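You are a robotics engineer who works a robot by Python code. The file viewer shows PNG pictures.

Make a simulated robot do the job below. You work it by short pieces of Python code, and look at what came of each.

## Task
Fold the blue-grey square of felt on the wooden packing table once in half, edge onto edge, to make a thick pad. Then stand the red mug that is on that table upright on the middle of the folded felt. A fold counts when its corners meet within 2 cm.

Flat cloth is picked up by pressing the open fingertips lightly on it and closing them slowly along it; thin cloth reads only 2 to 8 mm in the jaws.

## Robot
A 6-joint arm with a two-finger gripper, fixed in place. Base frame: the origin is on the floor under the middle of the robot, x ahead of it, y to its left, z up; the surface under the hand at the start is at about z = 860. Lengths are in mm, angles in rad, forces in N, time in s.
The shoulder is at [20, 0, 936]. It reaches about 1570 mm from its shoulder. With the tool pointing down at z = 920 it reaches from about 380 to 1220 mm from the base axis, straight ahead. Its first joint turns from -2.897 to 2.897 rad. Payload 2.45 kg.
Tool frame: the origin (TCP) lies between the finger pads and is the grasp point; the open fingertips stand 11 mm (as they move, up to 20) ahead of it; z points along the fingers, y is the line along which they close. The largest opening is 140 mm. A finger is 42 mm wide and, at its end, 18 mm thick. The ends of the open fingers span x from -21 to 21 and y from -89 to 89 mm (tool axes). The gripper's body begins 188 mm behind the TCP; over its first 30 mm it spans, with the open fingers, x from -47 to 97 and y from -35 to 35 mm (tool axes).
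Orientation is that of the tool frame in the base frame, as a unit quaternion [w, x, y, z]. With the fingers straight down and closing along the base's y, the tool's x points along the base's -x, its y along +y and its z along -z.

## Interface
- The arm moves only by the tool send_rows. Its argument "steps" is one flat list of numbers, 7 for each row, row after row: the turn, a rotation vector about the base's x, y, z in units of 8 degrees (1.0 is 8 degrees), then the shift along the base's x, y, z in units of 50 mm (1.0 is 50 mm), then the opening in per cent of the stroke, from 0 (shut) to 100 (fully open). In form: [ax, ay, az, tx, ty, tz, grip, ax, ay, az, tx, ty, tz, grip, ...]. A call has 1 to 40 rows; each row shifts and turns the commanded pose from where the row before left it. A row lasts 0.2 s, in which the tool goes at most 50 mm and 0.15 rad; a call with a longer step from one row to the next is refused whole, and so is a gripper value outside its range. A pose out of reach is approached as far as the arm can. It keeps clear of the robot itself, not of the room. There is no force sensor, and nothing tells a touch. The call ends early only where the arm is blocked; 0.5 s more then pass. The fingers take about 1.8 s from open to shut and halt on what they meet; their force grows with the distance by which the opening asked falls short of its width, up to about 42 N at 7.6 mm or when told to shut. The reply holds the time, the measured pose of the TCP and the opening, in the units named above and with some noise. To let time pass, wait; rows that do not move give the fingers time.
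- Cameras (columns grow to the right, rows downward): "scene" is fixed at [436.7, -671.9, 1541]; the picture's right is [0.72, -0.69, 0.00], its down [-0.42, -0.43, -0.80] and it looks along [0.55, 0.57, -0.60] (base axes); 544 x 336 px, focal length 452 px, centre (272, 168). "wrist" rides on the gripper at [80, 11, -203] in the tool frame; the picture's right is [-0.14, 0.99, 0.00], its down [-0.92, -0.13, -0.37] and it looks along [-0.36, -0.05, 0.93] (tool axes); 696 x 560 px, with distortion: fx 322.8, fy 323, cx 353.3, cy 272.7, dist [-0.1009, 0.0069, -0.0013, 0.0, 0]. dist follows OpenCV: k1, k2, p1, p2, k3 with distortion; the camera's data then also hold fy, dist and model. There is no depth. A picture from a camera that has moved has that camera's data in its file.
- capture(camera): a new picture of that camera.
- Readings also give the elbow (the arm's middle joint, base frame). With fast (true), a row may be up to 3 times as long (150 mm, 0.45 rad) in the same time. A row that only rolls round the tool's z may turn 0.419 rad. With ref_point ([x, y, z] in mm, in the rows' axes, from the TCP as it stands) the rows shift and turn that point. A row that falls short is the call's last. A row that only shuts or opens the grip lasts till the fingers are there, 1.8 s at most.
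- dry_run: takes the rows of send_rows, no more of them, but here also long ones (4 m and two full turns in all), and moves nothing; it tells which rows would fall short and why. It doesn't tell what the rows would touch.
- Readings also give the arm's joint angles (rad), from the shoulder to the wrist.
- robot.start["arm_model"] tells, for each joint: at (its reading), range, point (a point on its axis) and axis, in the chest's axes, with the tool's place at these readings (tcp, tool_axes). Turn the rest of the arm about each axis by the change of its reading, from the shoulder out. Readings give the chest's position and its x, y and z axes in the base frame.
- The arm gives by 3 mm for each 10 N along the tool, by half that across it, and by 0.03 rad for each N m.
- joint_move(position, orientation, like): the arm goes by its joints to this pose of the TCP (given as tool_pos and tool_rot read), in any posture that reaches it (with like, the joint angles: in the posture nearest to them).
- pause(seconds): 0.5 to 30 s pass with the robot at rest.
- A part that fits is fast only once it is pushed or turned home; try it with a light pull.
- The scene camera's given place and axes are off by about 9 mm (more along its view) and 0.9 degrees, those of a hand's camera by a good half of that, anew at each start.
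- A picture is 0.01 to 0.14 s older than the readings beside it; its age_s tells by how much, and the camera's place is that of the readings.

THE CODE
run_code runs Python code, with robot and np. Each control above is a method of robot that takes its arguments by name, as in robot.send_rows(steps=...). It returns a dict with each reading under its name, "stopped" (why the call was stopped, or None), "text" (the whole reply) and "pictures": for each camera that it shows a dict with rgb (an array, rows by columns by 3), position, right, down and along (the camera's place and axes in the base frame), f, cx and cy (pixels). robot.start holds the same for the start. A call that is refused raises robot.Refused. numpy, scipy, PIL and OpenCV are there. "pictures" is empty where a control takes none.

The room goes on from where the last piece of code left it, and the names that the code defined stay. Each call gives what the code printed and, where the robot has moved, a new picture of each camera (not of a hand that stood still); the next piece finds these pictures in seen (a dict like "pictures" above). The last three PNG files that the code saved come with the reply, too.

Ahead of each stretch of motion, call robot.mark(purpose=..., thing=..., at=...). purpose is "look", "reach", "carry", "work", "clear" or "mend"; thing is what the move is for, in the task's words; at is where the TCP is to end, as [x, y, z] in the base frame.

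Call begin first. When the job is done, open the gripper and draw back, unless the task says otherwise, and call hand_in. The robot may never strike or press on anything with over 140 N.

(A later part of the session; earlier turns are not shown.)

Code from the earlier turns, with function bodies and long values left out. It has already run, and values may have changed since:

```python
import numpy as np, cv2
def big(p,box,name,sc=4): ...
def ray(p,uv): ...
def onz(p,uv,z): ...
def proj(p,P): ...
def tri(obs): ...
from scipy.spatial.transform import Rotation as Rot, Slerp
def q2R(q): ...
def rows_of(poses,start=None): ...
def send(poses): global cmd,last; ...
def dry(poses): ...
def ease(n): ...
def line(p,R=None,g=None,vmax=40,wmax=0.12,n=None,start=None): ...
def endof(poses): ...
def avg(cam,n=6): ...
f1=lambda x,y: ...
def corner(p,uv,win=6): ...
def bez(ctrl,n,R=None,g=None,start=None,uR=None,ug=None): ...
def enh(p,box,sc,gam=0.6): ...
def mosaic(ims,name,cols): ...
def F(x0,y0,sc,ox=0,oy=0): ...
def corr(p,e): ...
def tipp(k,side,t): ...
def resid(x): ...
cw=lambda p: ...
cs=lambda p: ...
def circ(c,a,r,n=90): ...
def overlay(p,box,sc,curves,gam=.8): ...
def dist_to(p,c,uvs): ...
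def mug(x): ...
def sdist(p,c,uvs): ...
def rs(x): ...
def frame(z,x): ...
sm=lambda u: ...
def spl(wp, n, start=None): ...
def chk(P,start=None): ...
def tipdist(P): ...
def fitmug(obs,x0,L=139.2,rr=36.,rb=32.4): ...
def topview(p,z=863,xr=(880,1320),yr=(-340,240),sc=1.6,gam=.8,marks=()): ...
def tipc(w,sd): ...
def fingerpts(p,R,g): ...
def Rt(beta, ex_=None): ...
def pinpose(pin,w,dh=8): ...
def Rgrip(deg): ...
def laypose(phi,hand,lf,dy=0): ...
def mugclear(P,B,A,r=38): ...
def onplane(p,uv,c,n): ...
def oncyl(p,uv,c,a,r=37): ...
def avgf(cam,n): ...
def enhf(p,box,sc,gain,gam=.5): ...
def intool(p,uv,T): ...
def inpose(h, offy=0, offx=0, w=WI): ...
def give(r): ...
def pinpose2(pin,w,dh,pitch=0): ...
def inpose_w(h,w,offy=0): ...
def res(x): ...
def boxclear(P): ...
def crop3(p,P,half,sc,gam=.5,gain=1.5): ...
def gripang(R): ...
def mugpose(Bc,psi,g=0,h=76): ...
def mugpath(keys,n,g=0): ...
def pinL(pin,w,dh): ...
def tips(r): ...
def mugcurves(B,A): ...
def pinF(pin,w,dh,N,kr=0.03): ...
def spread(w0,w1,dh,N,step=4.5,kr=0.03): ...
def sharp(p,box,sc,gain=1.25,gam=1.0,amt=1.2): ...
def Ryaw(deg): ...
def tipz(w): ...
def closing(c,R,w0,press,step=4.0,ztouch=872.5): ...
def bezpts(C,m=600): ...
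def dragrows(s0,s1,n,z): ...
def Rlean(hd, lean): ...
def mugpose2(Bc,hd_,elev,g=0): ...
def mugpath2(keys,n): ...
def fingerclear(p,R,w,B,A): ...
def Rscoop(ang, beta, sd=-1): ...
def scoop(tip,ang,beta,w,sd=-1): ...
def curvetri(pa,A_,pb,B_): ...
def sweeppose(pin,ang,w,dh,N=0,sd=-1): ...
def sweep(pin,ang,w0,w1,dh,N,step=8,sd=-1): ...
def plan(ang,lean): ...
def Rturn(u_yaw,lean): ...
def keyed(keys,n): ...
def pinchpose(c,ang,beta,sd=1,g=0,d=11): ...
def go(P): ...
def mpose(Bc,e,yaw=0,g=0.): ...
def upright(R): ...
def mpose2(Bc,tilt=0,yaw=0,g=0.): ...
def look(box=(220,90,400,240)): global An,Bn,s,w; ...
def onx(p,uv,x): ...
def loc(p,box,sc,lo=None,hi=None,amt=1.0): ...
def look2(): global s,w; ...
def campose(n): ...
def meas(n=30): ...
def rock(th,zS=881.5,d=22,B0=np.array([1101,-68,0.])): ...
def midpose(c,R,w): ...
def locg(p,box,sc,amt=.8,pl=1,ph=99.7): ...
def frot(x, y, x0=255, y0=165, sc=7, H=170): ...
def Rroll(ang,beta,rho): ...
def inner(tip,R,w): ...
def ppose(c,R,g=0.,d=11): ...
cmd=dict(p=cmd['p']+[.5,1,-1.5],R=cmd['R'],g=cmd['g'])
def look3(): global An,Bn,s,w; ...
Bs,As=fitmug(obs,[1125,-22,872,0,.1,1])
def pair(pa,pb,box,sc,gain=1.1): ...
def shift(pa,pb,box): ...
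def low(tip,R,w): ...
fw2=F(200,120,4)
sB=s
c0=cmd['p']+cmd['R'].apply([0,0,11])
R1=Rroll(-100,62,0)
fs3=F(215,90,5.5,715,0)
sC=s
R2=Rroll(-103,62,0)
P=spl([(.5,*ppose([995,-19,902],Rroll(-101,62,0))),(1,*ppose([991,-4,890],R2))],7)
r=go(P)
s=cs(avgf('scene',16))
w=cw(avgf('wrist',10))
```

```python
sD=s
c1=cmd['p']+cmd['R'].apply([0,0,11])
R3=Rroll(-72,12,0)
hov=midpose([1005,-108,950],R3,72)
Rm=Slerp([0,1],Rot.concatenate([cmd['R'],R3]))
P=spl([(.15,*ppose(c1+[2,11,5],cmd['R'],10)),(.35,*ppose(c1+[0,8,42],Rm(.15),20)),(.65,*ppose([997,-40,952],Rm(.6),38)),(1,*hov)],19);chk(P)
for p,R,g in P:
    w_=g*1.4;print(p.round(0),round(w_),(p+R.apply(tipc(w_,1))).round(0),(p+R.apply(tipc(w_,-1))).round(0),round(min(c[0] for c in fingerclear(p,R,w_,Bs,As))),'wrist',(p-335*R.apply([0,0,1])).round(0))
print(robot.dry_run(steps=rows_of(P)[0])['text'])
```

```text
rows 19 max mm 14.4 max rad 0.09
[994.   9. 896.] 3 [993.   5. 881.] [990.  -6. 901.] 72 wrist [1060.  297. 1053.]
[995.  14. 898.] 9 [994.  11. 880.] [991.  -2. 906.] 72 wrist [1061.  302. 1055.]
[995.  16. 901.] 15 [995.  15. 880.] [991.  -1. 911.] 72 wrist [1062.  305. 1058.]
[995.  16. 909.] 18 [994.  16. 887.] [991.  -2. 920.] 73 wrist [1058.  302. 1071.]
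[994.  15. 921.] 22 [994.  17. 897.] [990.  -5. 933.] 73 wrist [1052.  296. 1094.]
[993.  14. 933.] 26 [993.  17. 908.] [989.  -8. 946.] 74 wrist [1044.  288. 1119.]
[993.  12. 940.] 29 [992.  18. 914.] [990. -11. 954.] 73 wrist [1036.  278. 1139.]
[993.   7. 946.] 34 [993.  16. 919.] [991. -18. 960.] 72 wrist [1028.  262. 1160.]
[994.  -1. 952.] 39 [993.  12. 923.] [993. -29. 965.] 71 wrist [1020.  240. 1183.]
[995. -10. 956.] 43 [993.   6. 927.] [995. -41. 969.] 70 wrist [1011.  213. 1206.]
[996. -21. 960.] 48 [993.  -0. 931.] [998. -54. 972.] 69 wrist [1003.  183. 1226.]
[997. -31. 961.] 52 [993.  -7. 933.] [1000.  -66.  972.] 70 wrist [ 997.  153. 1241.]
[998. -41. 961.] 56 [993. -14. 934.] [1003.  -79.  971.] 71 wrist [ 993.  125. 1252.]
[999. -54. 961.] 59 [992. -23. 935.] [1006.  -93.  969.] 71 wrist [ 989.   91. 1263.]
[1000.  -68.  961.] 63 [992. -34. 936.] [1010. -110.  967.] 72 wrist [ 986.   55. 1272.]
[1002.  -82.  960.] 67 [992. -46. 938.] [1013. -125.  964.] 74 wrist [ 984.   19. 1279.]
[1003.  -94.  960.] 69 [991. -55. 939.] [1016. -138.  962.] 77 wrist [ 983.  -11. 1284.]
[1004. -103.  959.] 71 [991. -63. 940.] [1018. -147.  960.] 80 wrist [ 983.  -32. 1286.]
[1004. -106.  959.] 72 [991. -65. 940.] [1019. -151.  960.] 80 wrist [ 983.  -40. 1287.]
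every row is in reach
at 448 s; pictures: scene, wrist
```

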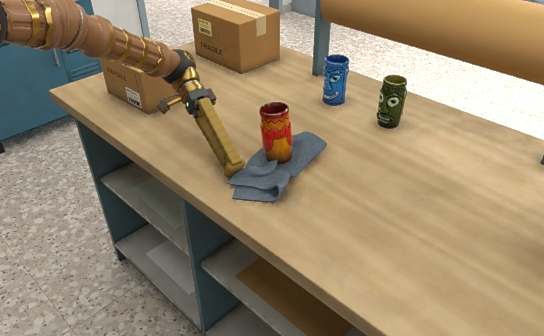

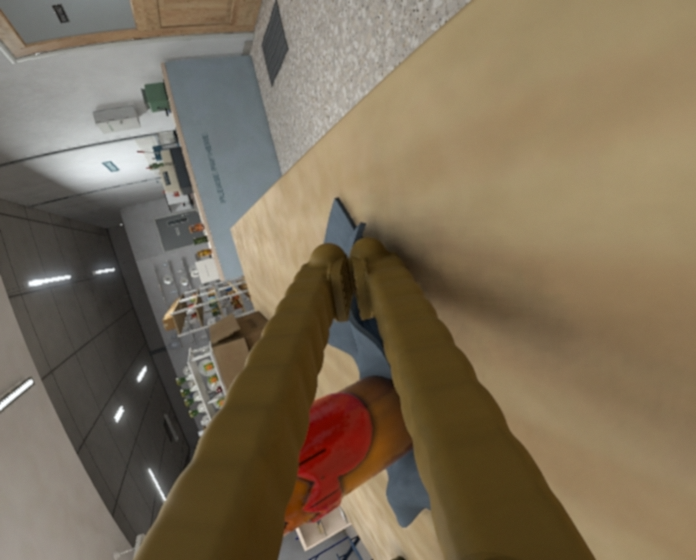

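```python
robot.mark(purpose='reach',thing='fold of the felt at its near end',at=[float(x) for x in hov[0]])
r=go(P)
s=cs(avgf('scene',16));w=cw(avgf('wrist',10))
print(tips(r),'rim',shift(sD,s,(264,100,292,123)))
loc(s,(215,90,345,215),8,lo=30,hi=190).save('a1.png')
sharp(w,(190,130,600,480),3.2,1.4).save('a2.png')
topview(w,868,xr=(880,1300),yr=(-220,110),sc=2.5).save('a3.png')
```

```text
t 451.8 pos [1005.3, -107.1, 955.9] cmd [1004.39 -106.12  959.28] rot err deg [-0.17 -0.2   0.18] w 71.9 stopped None
(array([991.96, -66.33, 936.89]), array([1019.94, -151.68,  956.36])) rim (array([ 0.6 , -0.21], dtype=float32), 0.5731837093599194)
at 452 s; pictures: scene, wrist, a1.png, a2.png, a3.png
```

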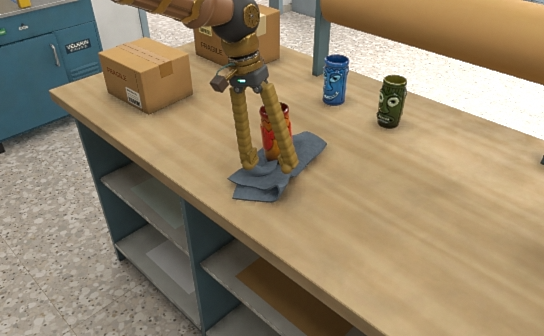

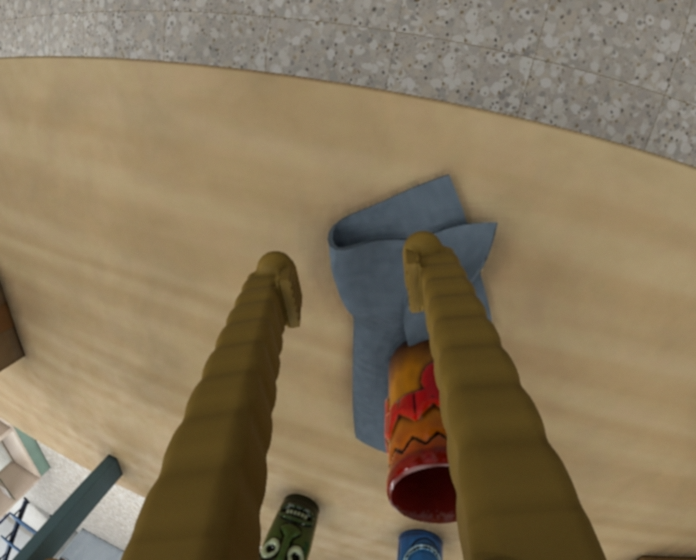

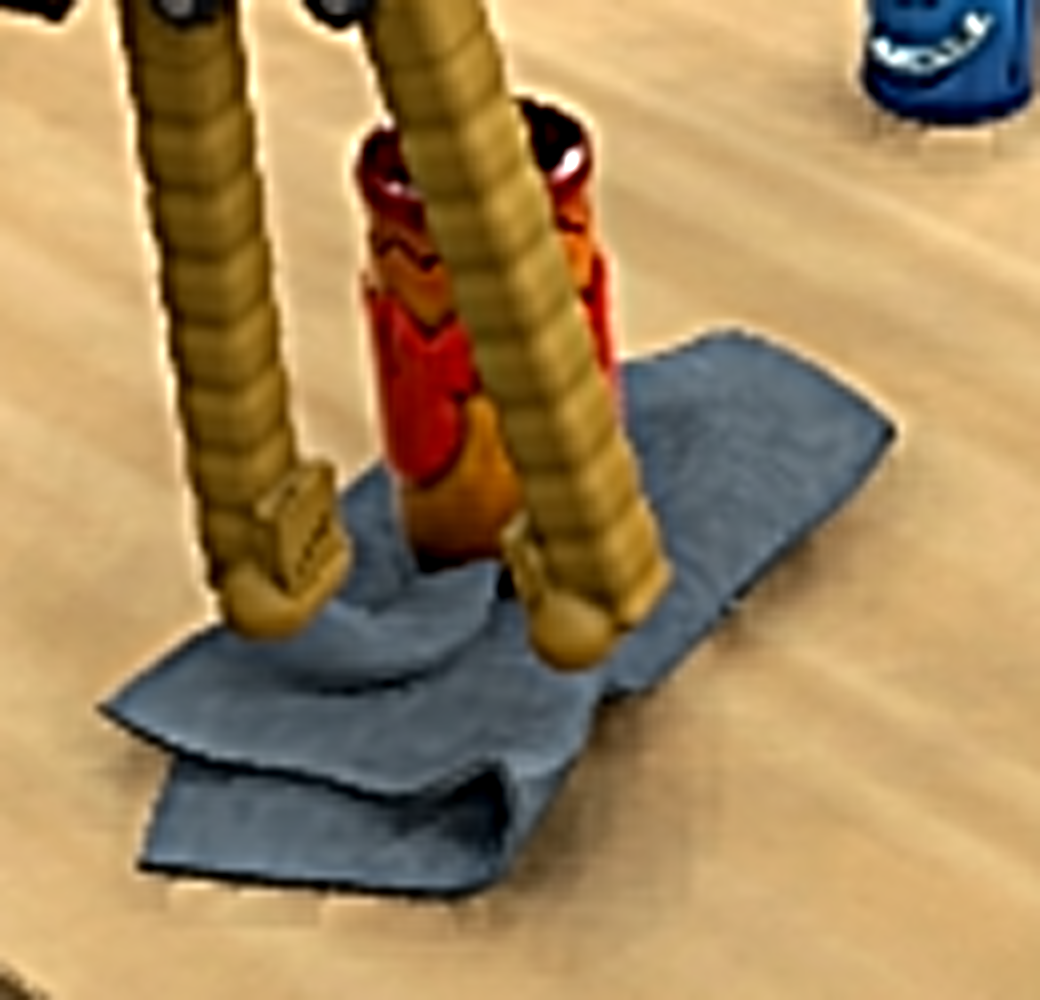

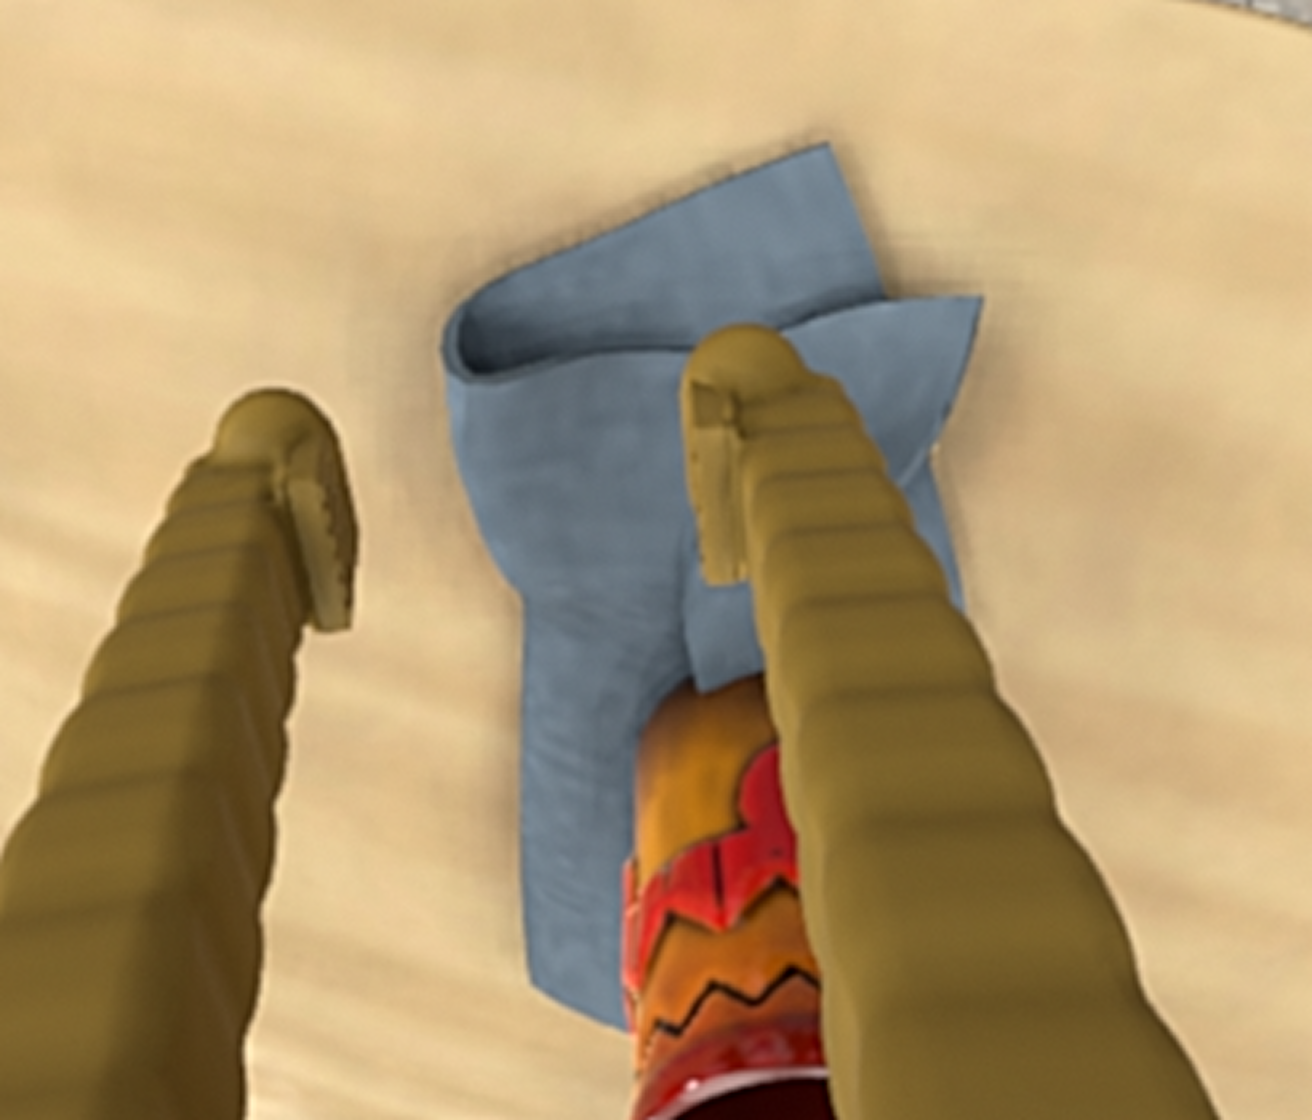

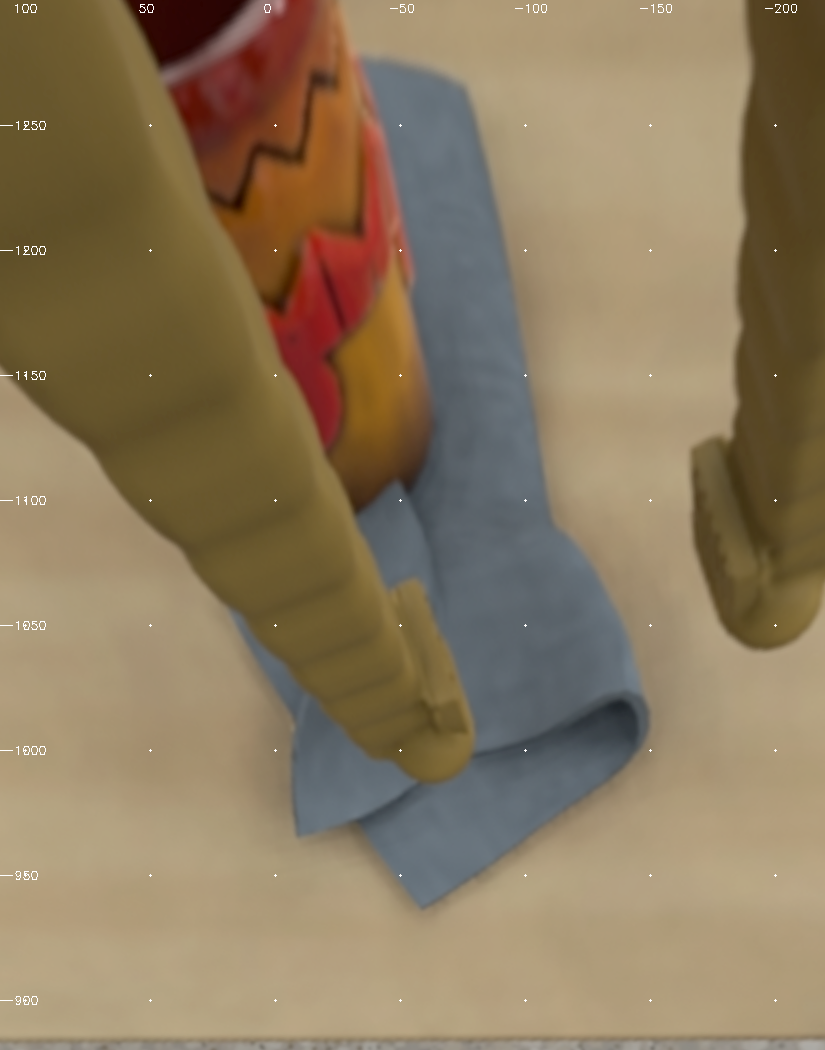

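```python
fw3=F(190,130,3.2);fs=F(215,90,8)
WA=[(828,143),(750,175),(660,212),(570,247),(500,278),(468,302),(452,330),(450,355),(460,373),(480,380),(520,372),(570,357),(620,350),(680,350),(800,322),(870,300),(930,296),(982,296)]
SB=[(140,863),(250,875),(360,884),(450,888),(490,878),(508,845),(510,800),(503,765),(480,765),(450,782),(410,794),(370,790),(300,772),(200,755),(150,735),(100,708)]
Bd=np.array([fs(*b) for b in SB]);tt=np.linspace(0,len(Bd)-1,300);Bd=np.stack([np.interp(tt,range(len(Bd)),Bd[:,k]) for k in(0,1)],1)
rngs=[(0,.3)]+[(0,4)]*4+[(2.5,6),(4,7),(5,7.5),(6,8.2),(6.5,9)]+[(7,15)]*7+[(14.7,15)]
EE=[]
for uv,(a,b) in zip(WA,rngs):
    best=min(((tri([(w,fw3(*uv)),(s,tuple(q))]),t_) for q,t_ in zip(Bd,tt) if a<=t_<=b),key=lambda x:x[0][1][0])
    EE.append(best[0][0]);L=np.linalg.norm(np.diff(EE,axis=0),axis=1).sum() if len(EE)>1 else 0
    print(best[0][0].round(1),round(best[0][1][0],1),round(best[1],1),'arc',round(L))
wE=w;sE=s
```

```text
[936.5 -58.2 866. ] 0.2 0.0 arc 0
[948.7 -75.4 865.9] 0.1 0.7 arc 21
[963.5 -96.4 866.1] 0.2 1.5 arc 47
[ 977.6 -118.   868.2] 0.0 2.3 arc 73
[ 989.8 -135.2  870.9] 0.0 3.3 arc 94
[ 996.9 -141.9  876.5] 0.0 4.3 arc 105
[1001.9 -142.5  888.1] 0.0 5.3 arc 118
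[1004.8 -139.4  899.3] 0.0 6.3 arc 130
[1006.8 -134.9  904.8] 0.0 7.1 arc 137
[1008.9 -130.2  901. ] 0.0 7.4 arc 144
[1006.5 -121.2  894.4] 0.1 8.5 arc 155
[1002.6 -110.1  884.7] 0.1 9.5 arc 170
[999.8 -97.9 877.9] 0.0 10.4 arc 184
[997.4 -82.3 873. ] 0.1 11.3 arc 201
[981.4 -53.3 874.8] 0.3 12.6 arc 234
[970.9 -38.2 877.9] 0.1 13.4 arc 253
[966.  -24.7 880.3] 0.1 14.2 arc 267
[962.4 -13.2 883.1] 0.1 14.9 arc 280
at 452 s; pictures: none, as the robot has not moved
```

```python
Ra=Rroll(-70,16,0);wD=60
a0=low([949,-64,895],Ra,wD);a1=low([949,-64,870],Ra,wD)
P=spl([(.6,*a0),(1,*a1)],10)
piv=np.array([1105,-25,0.])
def arcp(deg,dr,z=870):
    v=np.array([949,-64,0.])-piv;v=Rot.from_rotvec([0,0,-np.radians(deg)]).apply(v*(1-dr/np.linalg.norm(v)));return piv+v+[0,0,z]
P+=[low(arcp(14*u,5*u),Rroll(-70-12*u,16,0),wD) for u in ease(8)]
chk(P)
for p,R,g in P:
    w_=g*1.4;print((p+R.apply(tipc(w_,1))).round(0),(p+R.apply(tipc(w_,-1))).round(0))
robot.mark(purpose='work',thing='fold the felt: draw the lower near corner forward',at=[float(x) for x in P[-1][0]])
r=go(P)
s=cs(avgf('scene',16));w=cw(avgf('wrist',10))
print(tips(r),give(r),'rim',shift(sD,s,(264,100,292,123)))
loc(s,(205,90,345,215),8,lo=30,hi=190).save('a1.png')
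sharp(w,(190,130,600,520),3,1.4).save('a2.png')
topview(w,868,xr=(880,1300),yr=(-220,110),sc=2.5).save('a3.png')
```

```text
rows 18 max mm 14.3 max rad 0.04
[988. -65. 938.] [1016. -150.  957.]
[980. -65. 932.] [1008. -147.  952.]
[970. -65. 923.] [ 997. -144.  943.]
[960. -64. 913.] [ 987. -140.  934.]
[952. -64. 903.] [ 979. -137.  925.]
[949. -64. 895.] [ 975. -136.  917.]
[949. -64. 887.] [ 975. -136.  909.]
[949. -64. 879.] [ 975. -136.  901.]
[949. -64. 873.] [ 975. -136.  895.]
[949. -64. 870.] [ 975. -136.  892.]
[949. -63. 870.] [ 975. -135.  892.]
[948. -58. 870.] [ 972. -131.  892.]
[948. -52. 870.] [ 970. -126.  892.]
[948. -44. 870.] [ 966. -119.  892.]
[948. -37. 870.] [ 964. -112.  892.]
[949. -31. 870.] [ 962. -106.  892.]
[949. -27. 870.] [ 960. -103.  892.]
[949. -25. 870.] [ 960. -101.  892.]
t 455.7 pos [955.1, -62.7, 892.9] cmd [954.16 -60.4  890.78] rot err deg [ 0.11 -0.24  0.14] w 59.3 stopped None
(array([950.19, -27.71, 872.23]), array([ 960.89, -103.21,  893.98])) 1.373080882387029 rim (array([-0.32, -0.  ], dtype=float32), 0.9838867660443043)
at 456 s; pictures: scene, wrist, a1.png, a2.png, a3.png
```

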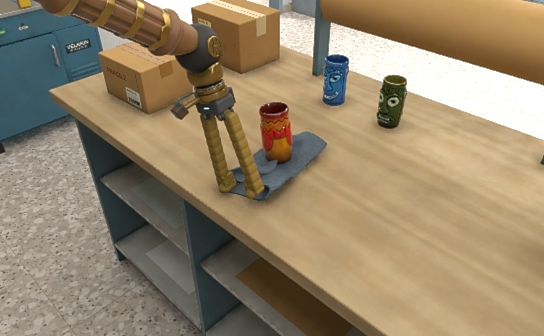

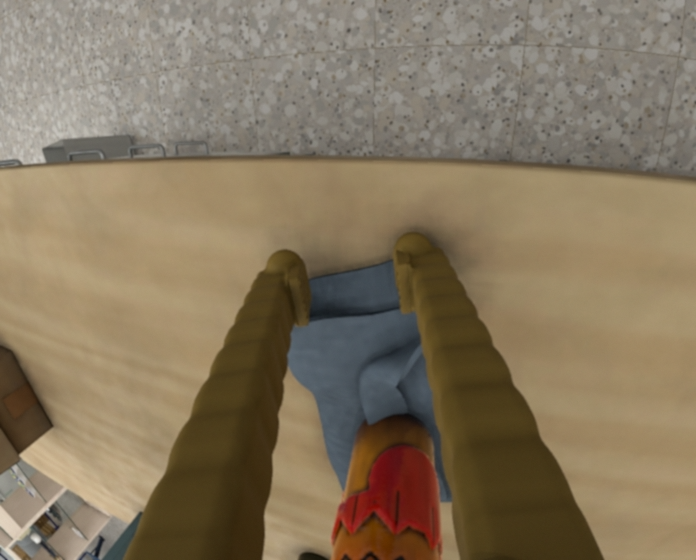

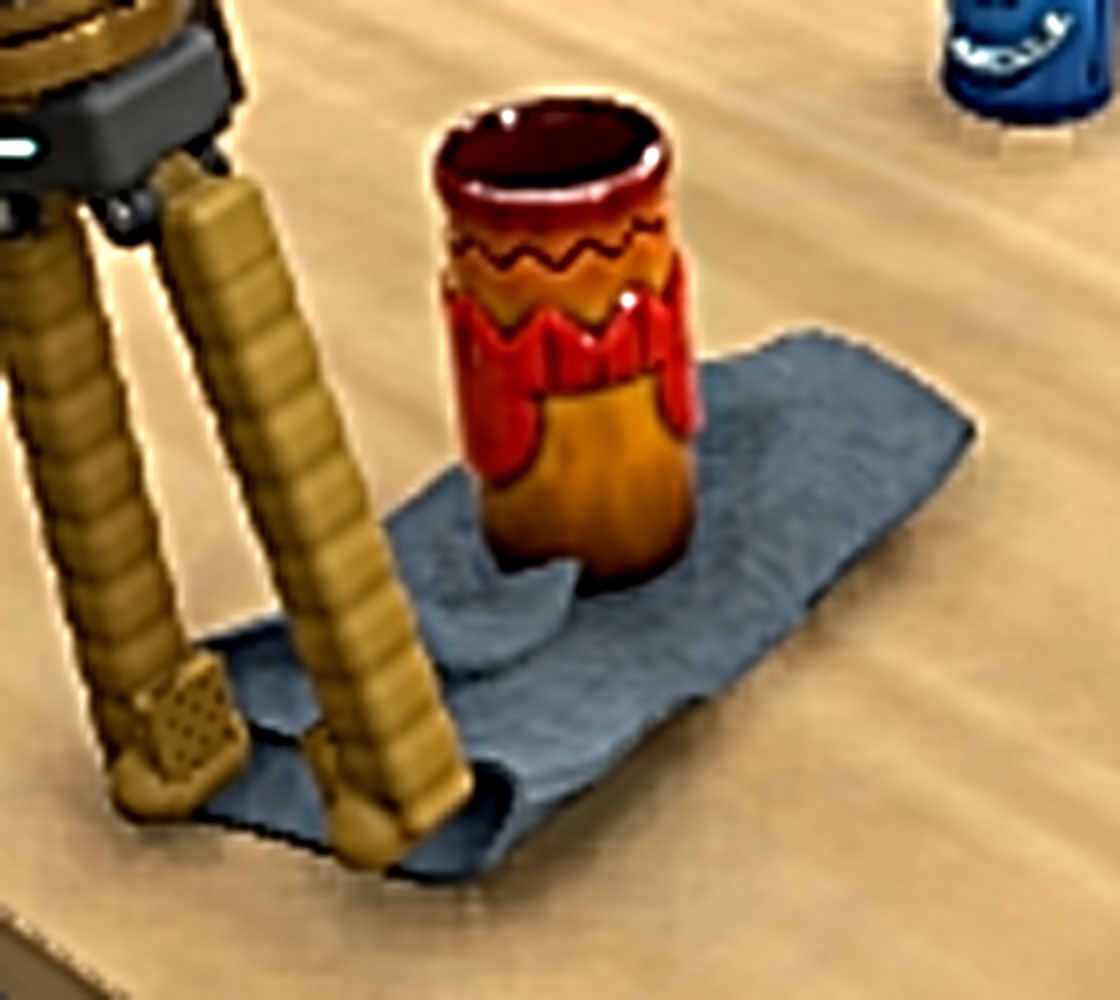

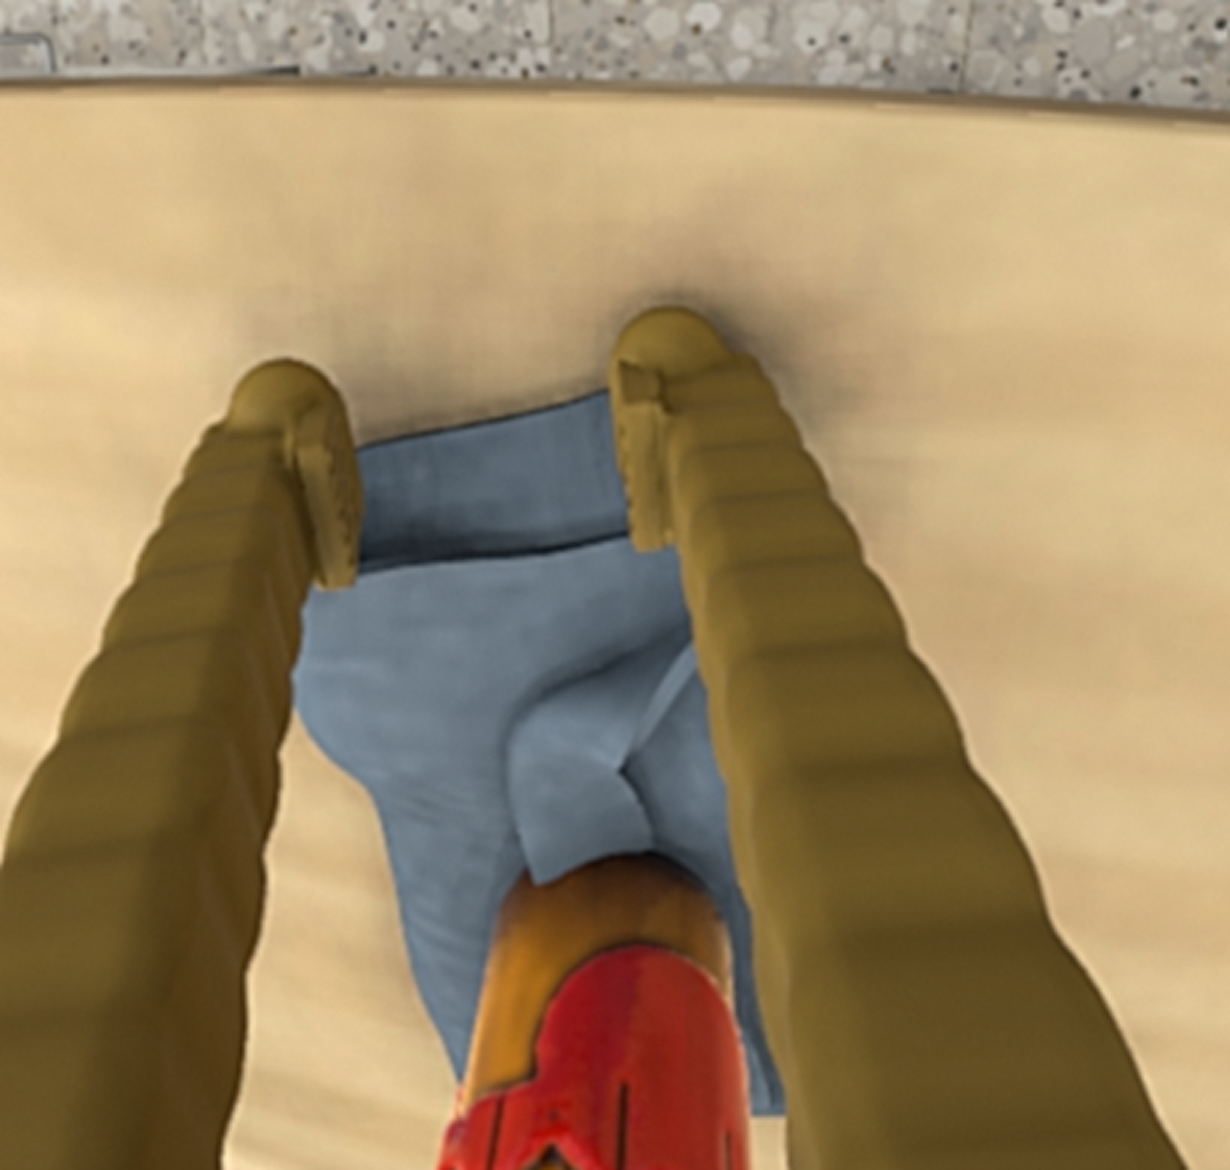

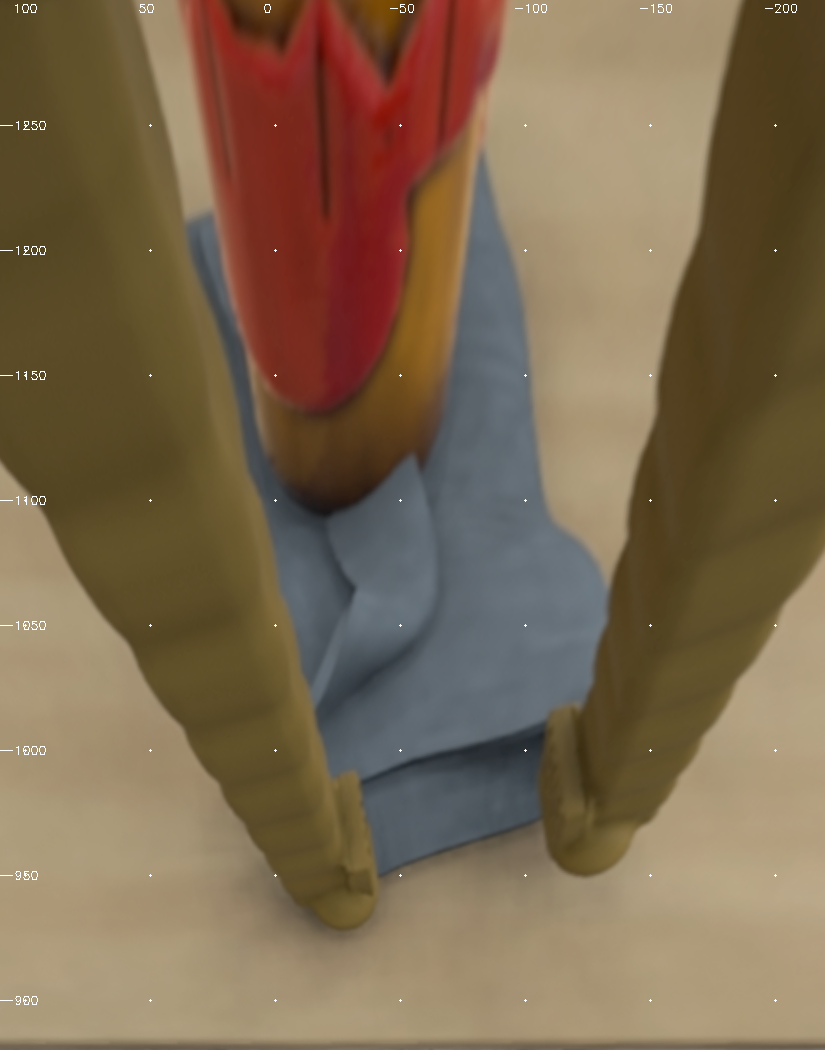

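```python
sF=s
P=[low(arcp(14+8*u,5+1*u),Rroll(-82-5*u,16,0),wD) for u in ease(5)]
e=arcp(22,6);print(e)
Rb=Rroll(-87,16,0);Rc=Rroll(-80,8,0)
st=dict(p=P[-1][0],R=Rb,g=wD/1.4)
P+=spl([(.25,*low(e+[-3,0,10],Rb,wD)),(.55,*low(e+[-3,-6,52],Rb,wD)),(1,*midpose([985,-105,962],Rc,66))],13,start=st)
chk(P)
robot.mark(purpose='work',thing='fold the felt: draw the lower near corner forward',at=[float(x) for x in P[4][0]])
r=go(P[:5])
robot.mark(purpose='reach',thing='fold of the felt at its near end',at=[float(x) for x in P[-1][0]])
r=go(P[5:])
s=cs(avgf('scene',16));w=cw(avgf('wrist',10))
print(tips(r),'rim',shift(sD,s,(264,100,292,123)))
loc(s,(205,90,345,215),8,lo=30,hi=190).save('a1.png')
sharp(w,(240,160,600,480),3.6,1.4).save('a2.png')
topview(w,868,xr=(880,1300),yr=(-220,110),sc=2.5).save('a3.png')
```

```text
[951.69  -3.55 870.  ]
rows 18 max mm 17.4 max rad 0.046
t 457.1 pos [955.1, -41.7, 893.3] cmd [953.56 -39.16 890.78] rot err deg [ 0.02 -0.05 -0.1 ] w 59.3 stopped None
t 460.3 pos [984.0, -106.4, 970.6] cmd [ 984.76 -103.65  971.75] rot err deg [-0.15 -0.23  0.13] w 65.8 stopped None
(array([976.83, -65.97, 954.74]), array([ 991.73, -149.58,  966.96])) rim (array([-0.42, -0.22], dtype=float32), 0.6746589604433452)
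at 460 s; pictures: scene, wrist, a1.png, a2.png, a3.png
```

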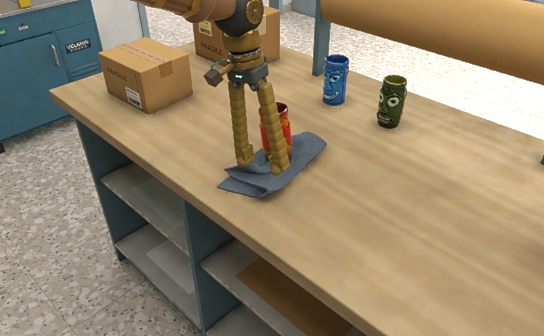

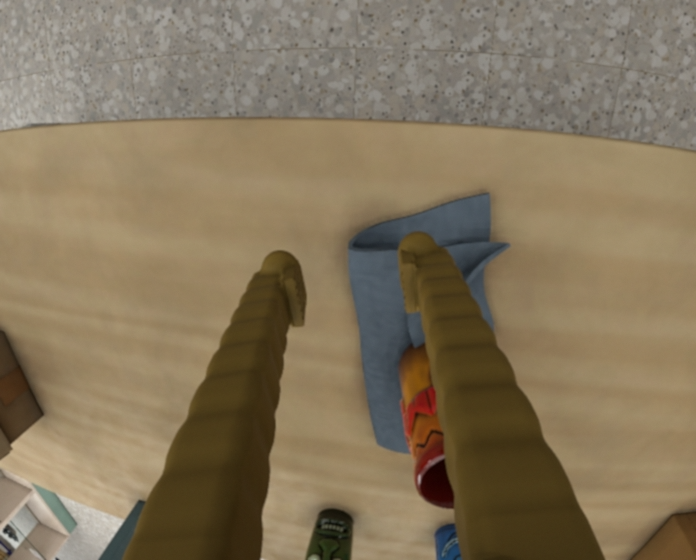

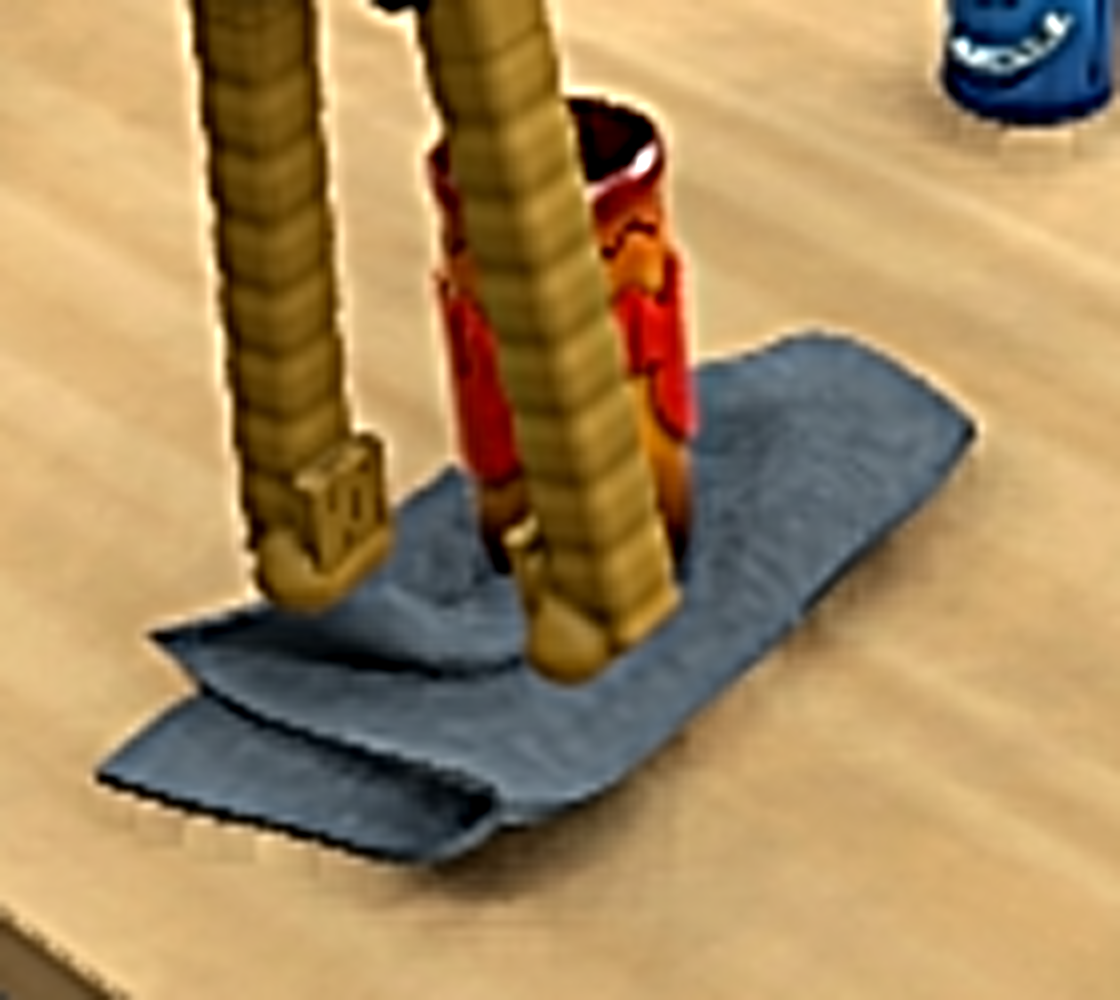

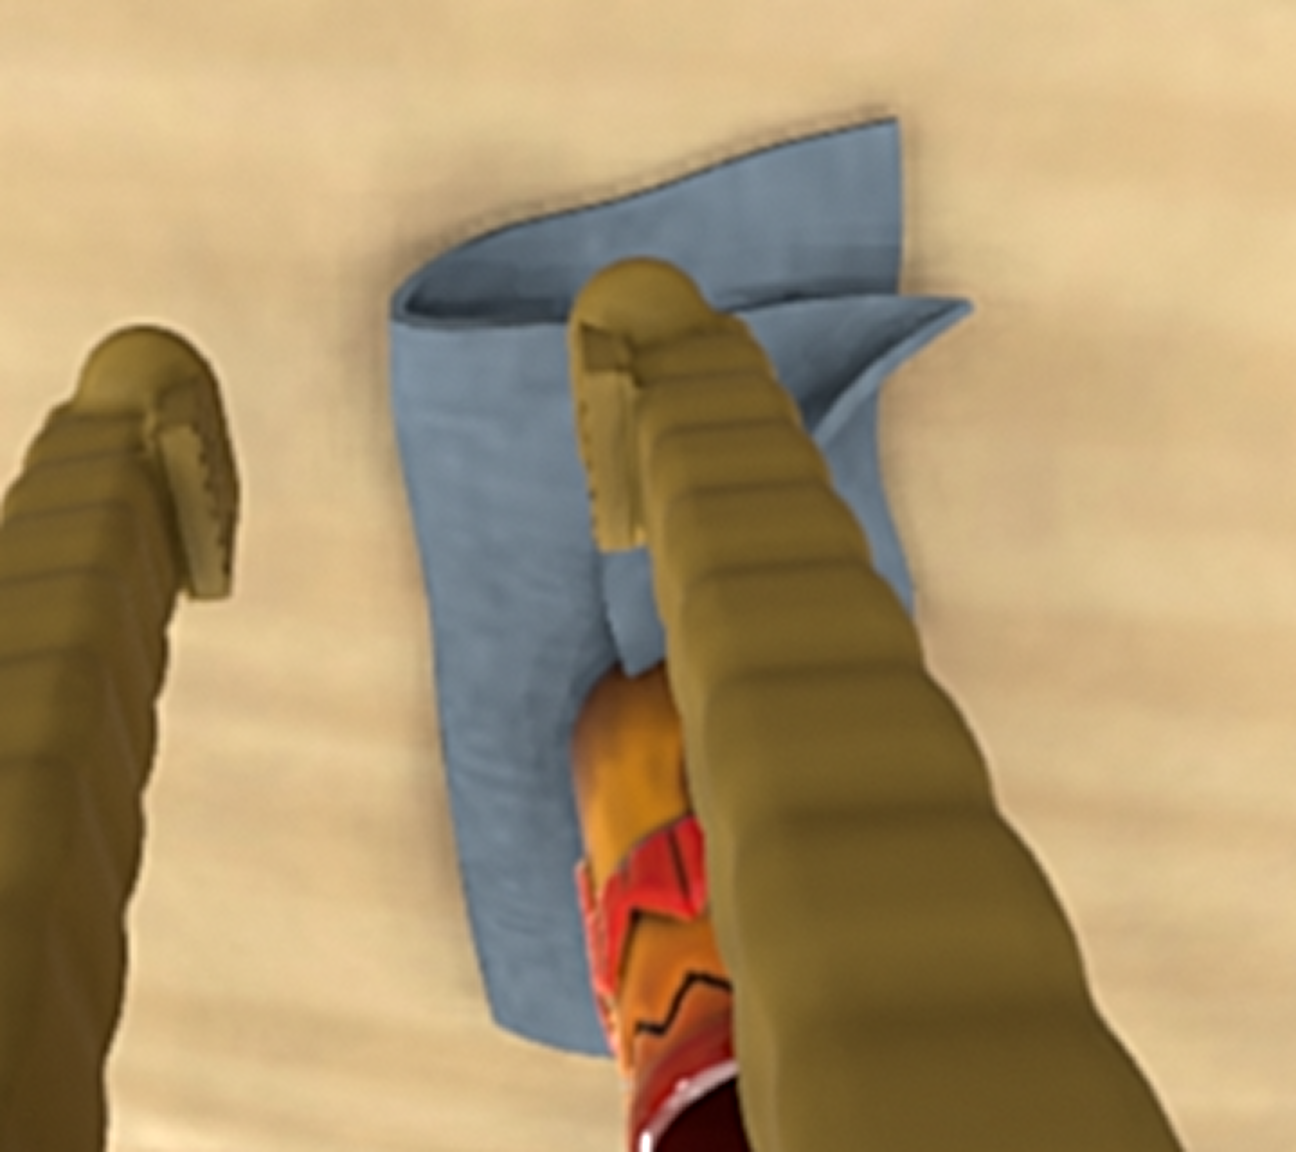

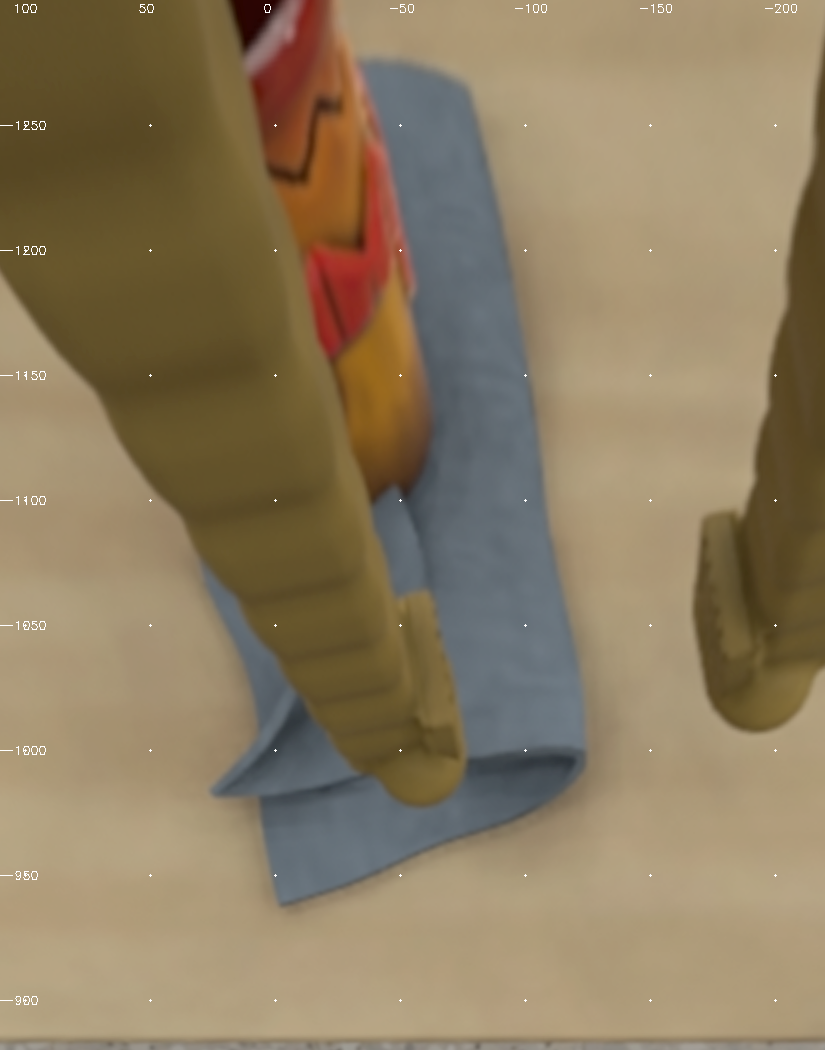

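```python
sG=s;wG=w
fw4=F(240,160,3.6);fs4=F(205,90,8)
print('NL',tri([(s,fs4(148,637)),(w,fw4(972,303))]),'NR',tri([(s,fs4(96,776)),(w,fw4(897,118))]))
print('near');curvetri(w,[fw4(930,297),fw4(880,295),fw4(820,298),fw4(740,308),fw4(560,321),fw4(480,326),fw4(410,322)],s,[fs4(148,637),fs4(200,685),fs4(280,722),fs4(400,760),fs4(470,778),fs4(497,805),fs4(470,850)])
print('free');curvetri(w,[fw4(940,328),fw4(900,358),fw4(860,392),fw4(825,430)],s,[fs4(148,637),fs4(200,620),fs4(270,600),fs4(340,585)])
sharp(w,(385,320,475,520),6,1.8).save('a1.png')
sharp(s,(250,92,302,172),14,1.2).save('a2.png')
sharp(sF,(250,92,302,172),14,1.2).save('a3.png')
```

```text
NL (array([977.48,  19.59, 884.63]), [np.float64(0.045519395892557074), np.float64(0.045519395892431584)]) NR (array([937.88,  -0.89, 864.99]), [np.float64(0.08478692533266598), np.float64(0.0847869253326689)])
near
[977.5  10.1 882.3] 0.1 0.4
[979.6  -0.3 876.5] 0.2 1.0
[982.2 -14.7 875.5] 0.1 1.5
[986.2 -33.8 875.4] 0.4 2.1
[991.1 -78.9 883.7] 0.0 3.1
[992.2 -98.5 889.4] 0.0 3.8
[ 992.6 -115.9  888.2] 0.5 5.0
free
[982.9  11.5 889.7] 0.0 0.6
[989.4   1.7 895.6] 0.1 1.2
[996.9  -7.2 900.2] 0.1 1.7
[1006.4  -14.2  902.4] 0.1 2.3
at 460 s; pictures: a1.png, a2.png, a3.png
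```

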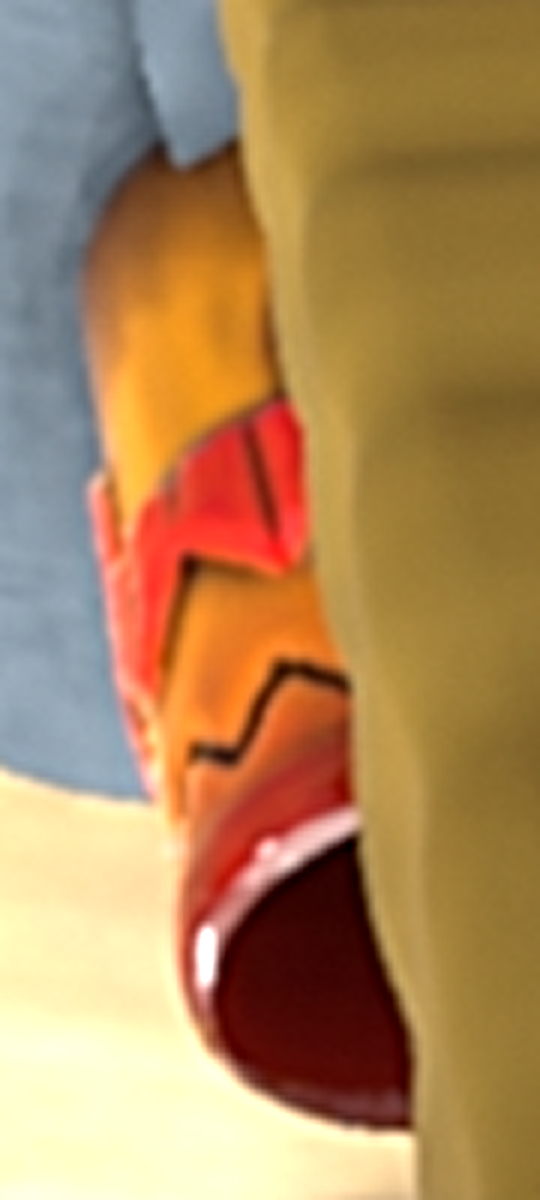

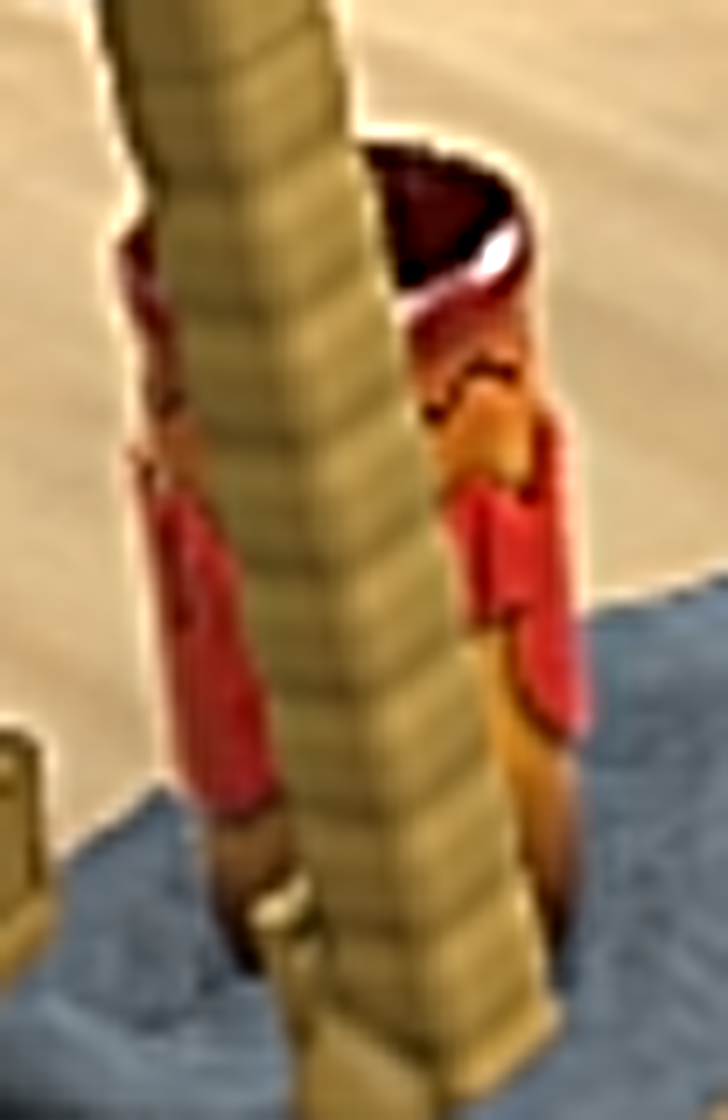

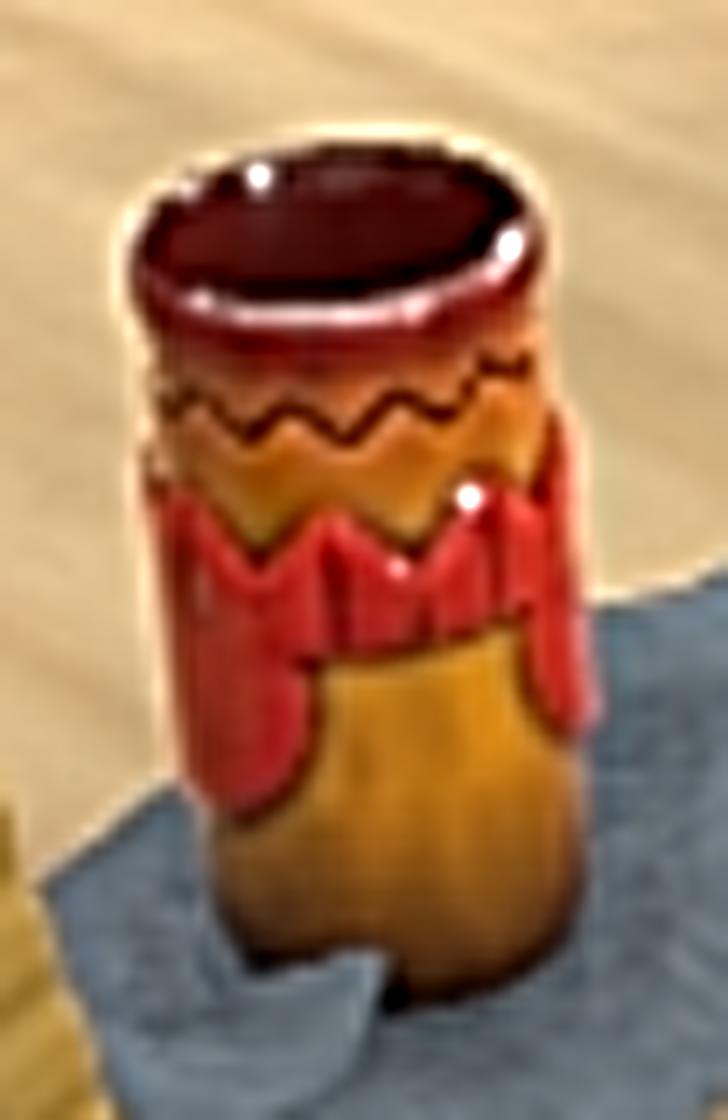

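```python
g1=F(385,320,6);g2=F(250,92,14)
obs=[(w,'rim',[g1(178,950),g1(188,1010),g1(215,1055),g1(260,1092),g1(330,1120),g1(400,1130)],1),
     (w,'base',[g1(90,225),g1(112,190),g1(140,160),g1(235,140)],.7),
     (s,'rim',[g2(116,250),g2(135,222),g2(370,141),g2(440,148),g2(500,178),g2(530,222)],1),
     (s,'base',[g2(215,925),g2(245,972),g2(570,940),g2(300,997),g2(400,1010),g2(490,995)],.7)]
Bs2,As2=fitmug(obs,np.r_[Bs,As])
overlay(w,(370,310,490,530),5,mugcurves(Bs2,As2)).save('a1.png')
overlay(s,(250,92,302,172),12,mugcurves(Bs2,As2)).save('a2.png')
```

```text
base [1124.49  -30.79  871.77] axis [-0.082, 0.114, 0.99] elev 81.9 rin 31.5 [-0.    0.12 -0.21 -0.09 -0.02 -0.1  -0.22  0.71  0.57  0.66 -2.16 -0.19
 -0.06  0.21  0.23 -0.03  0.43  1.71  0.75 -0.42 -0.05 -0.27 -0.18  0.  ]
at 460 s; pictures: a1.png, a2.png
```

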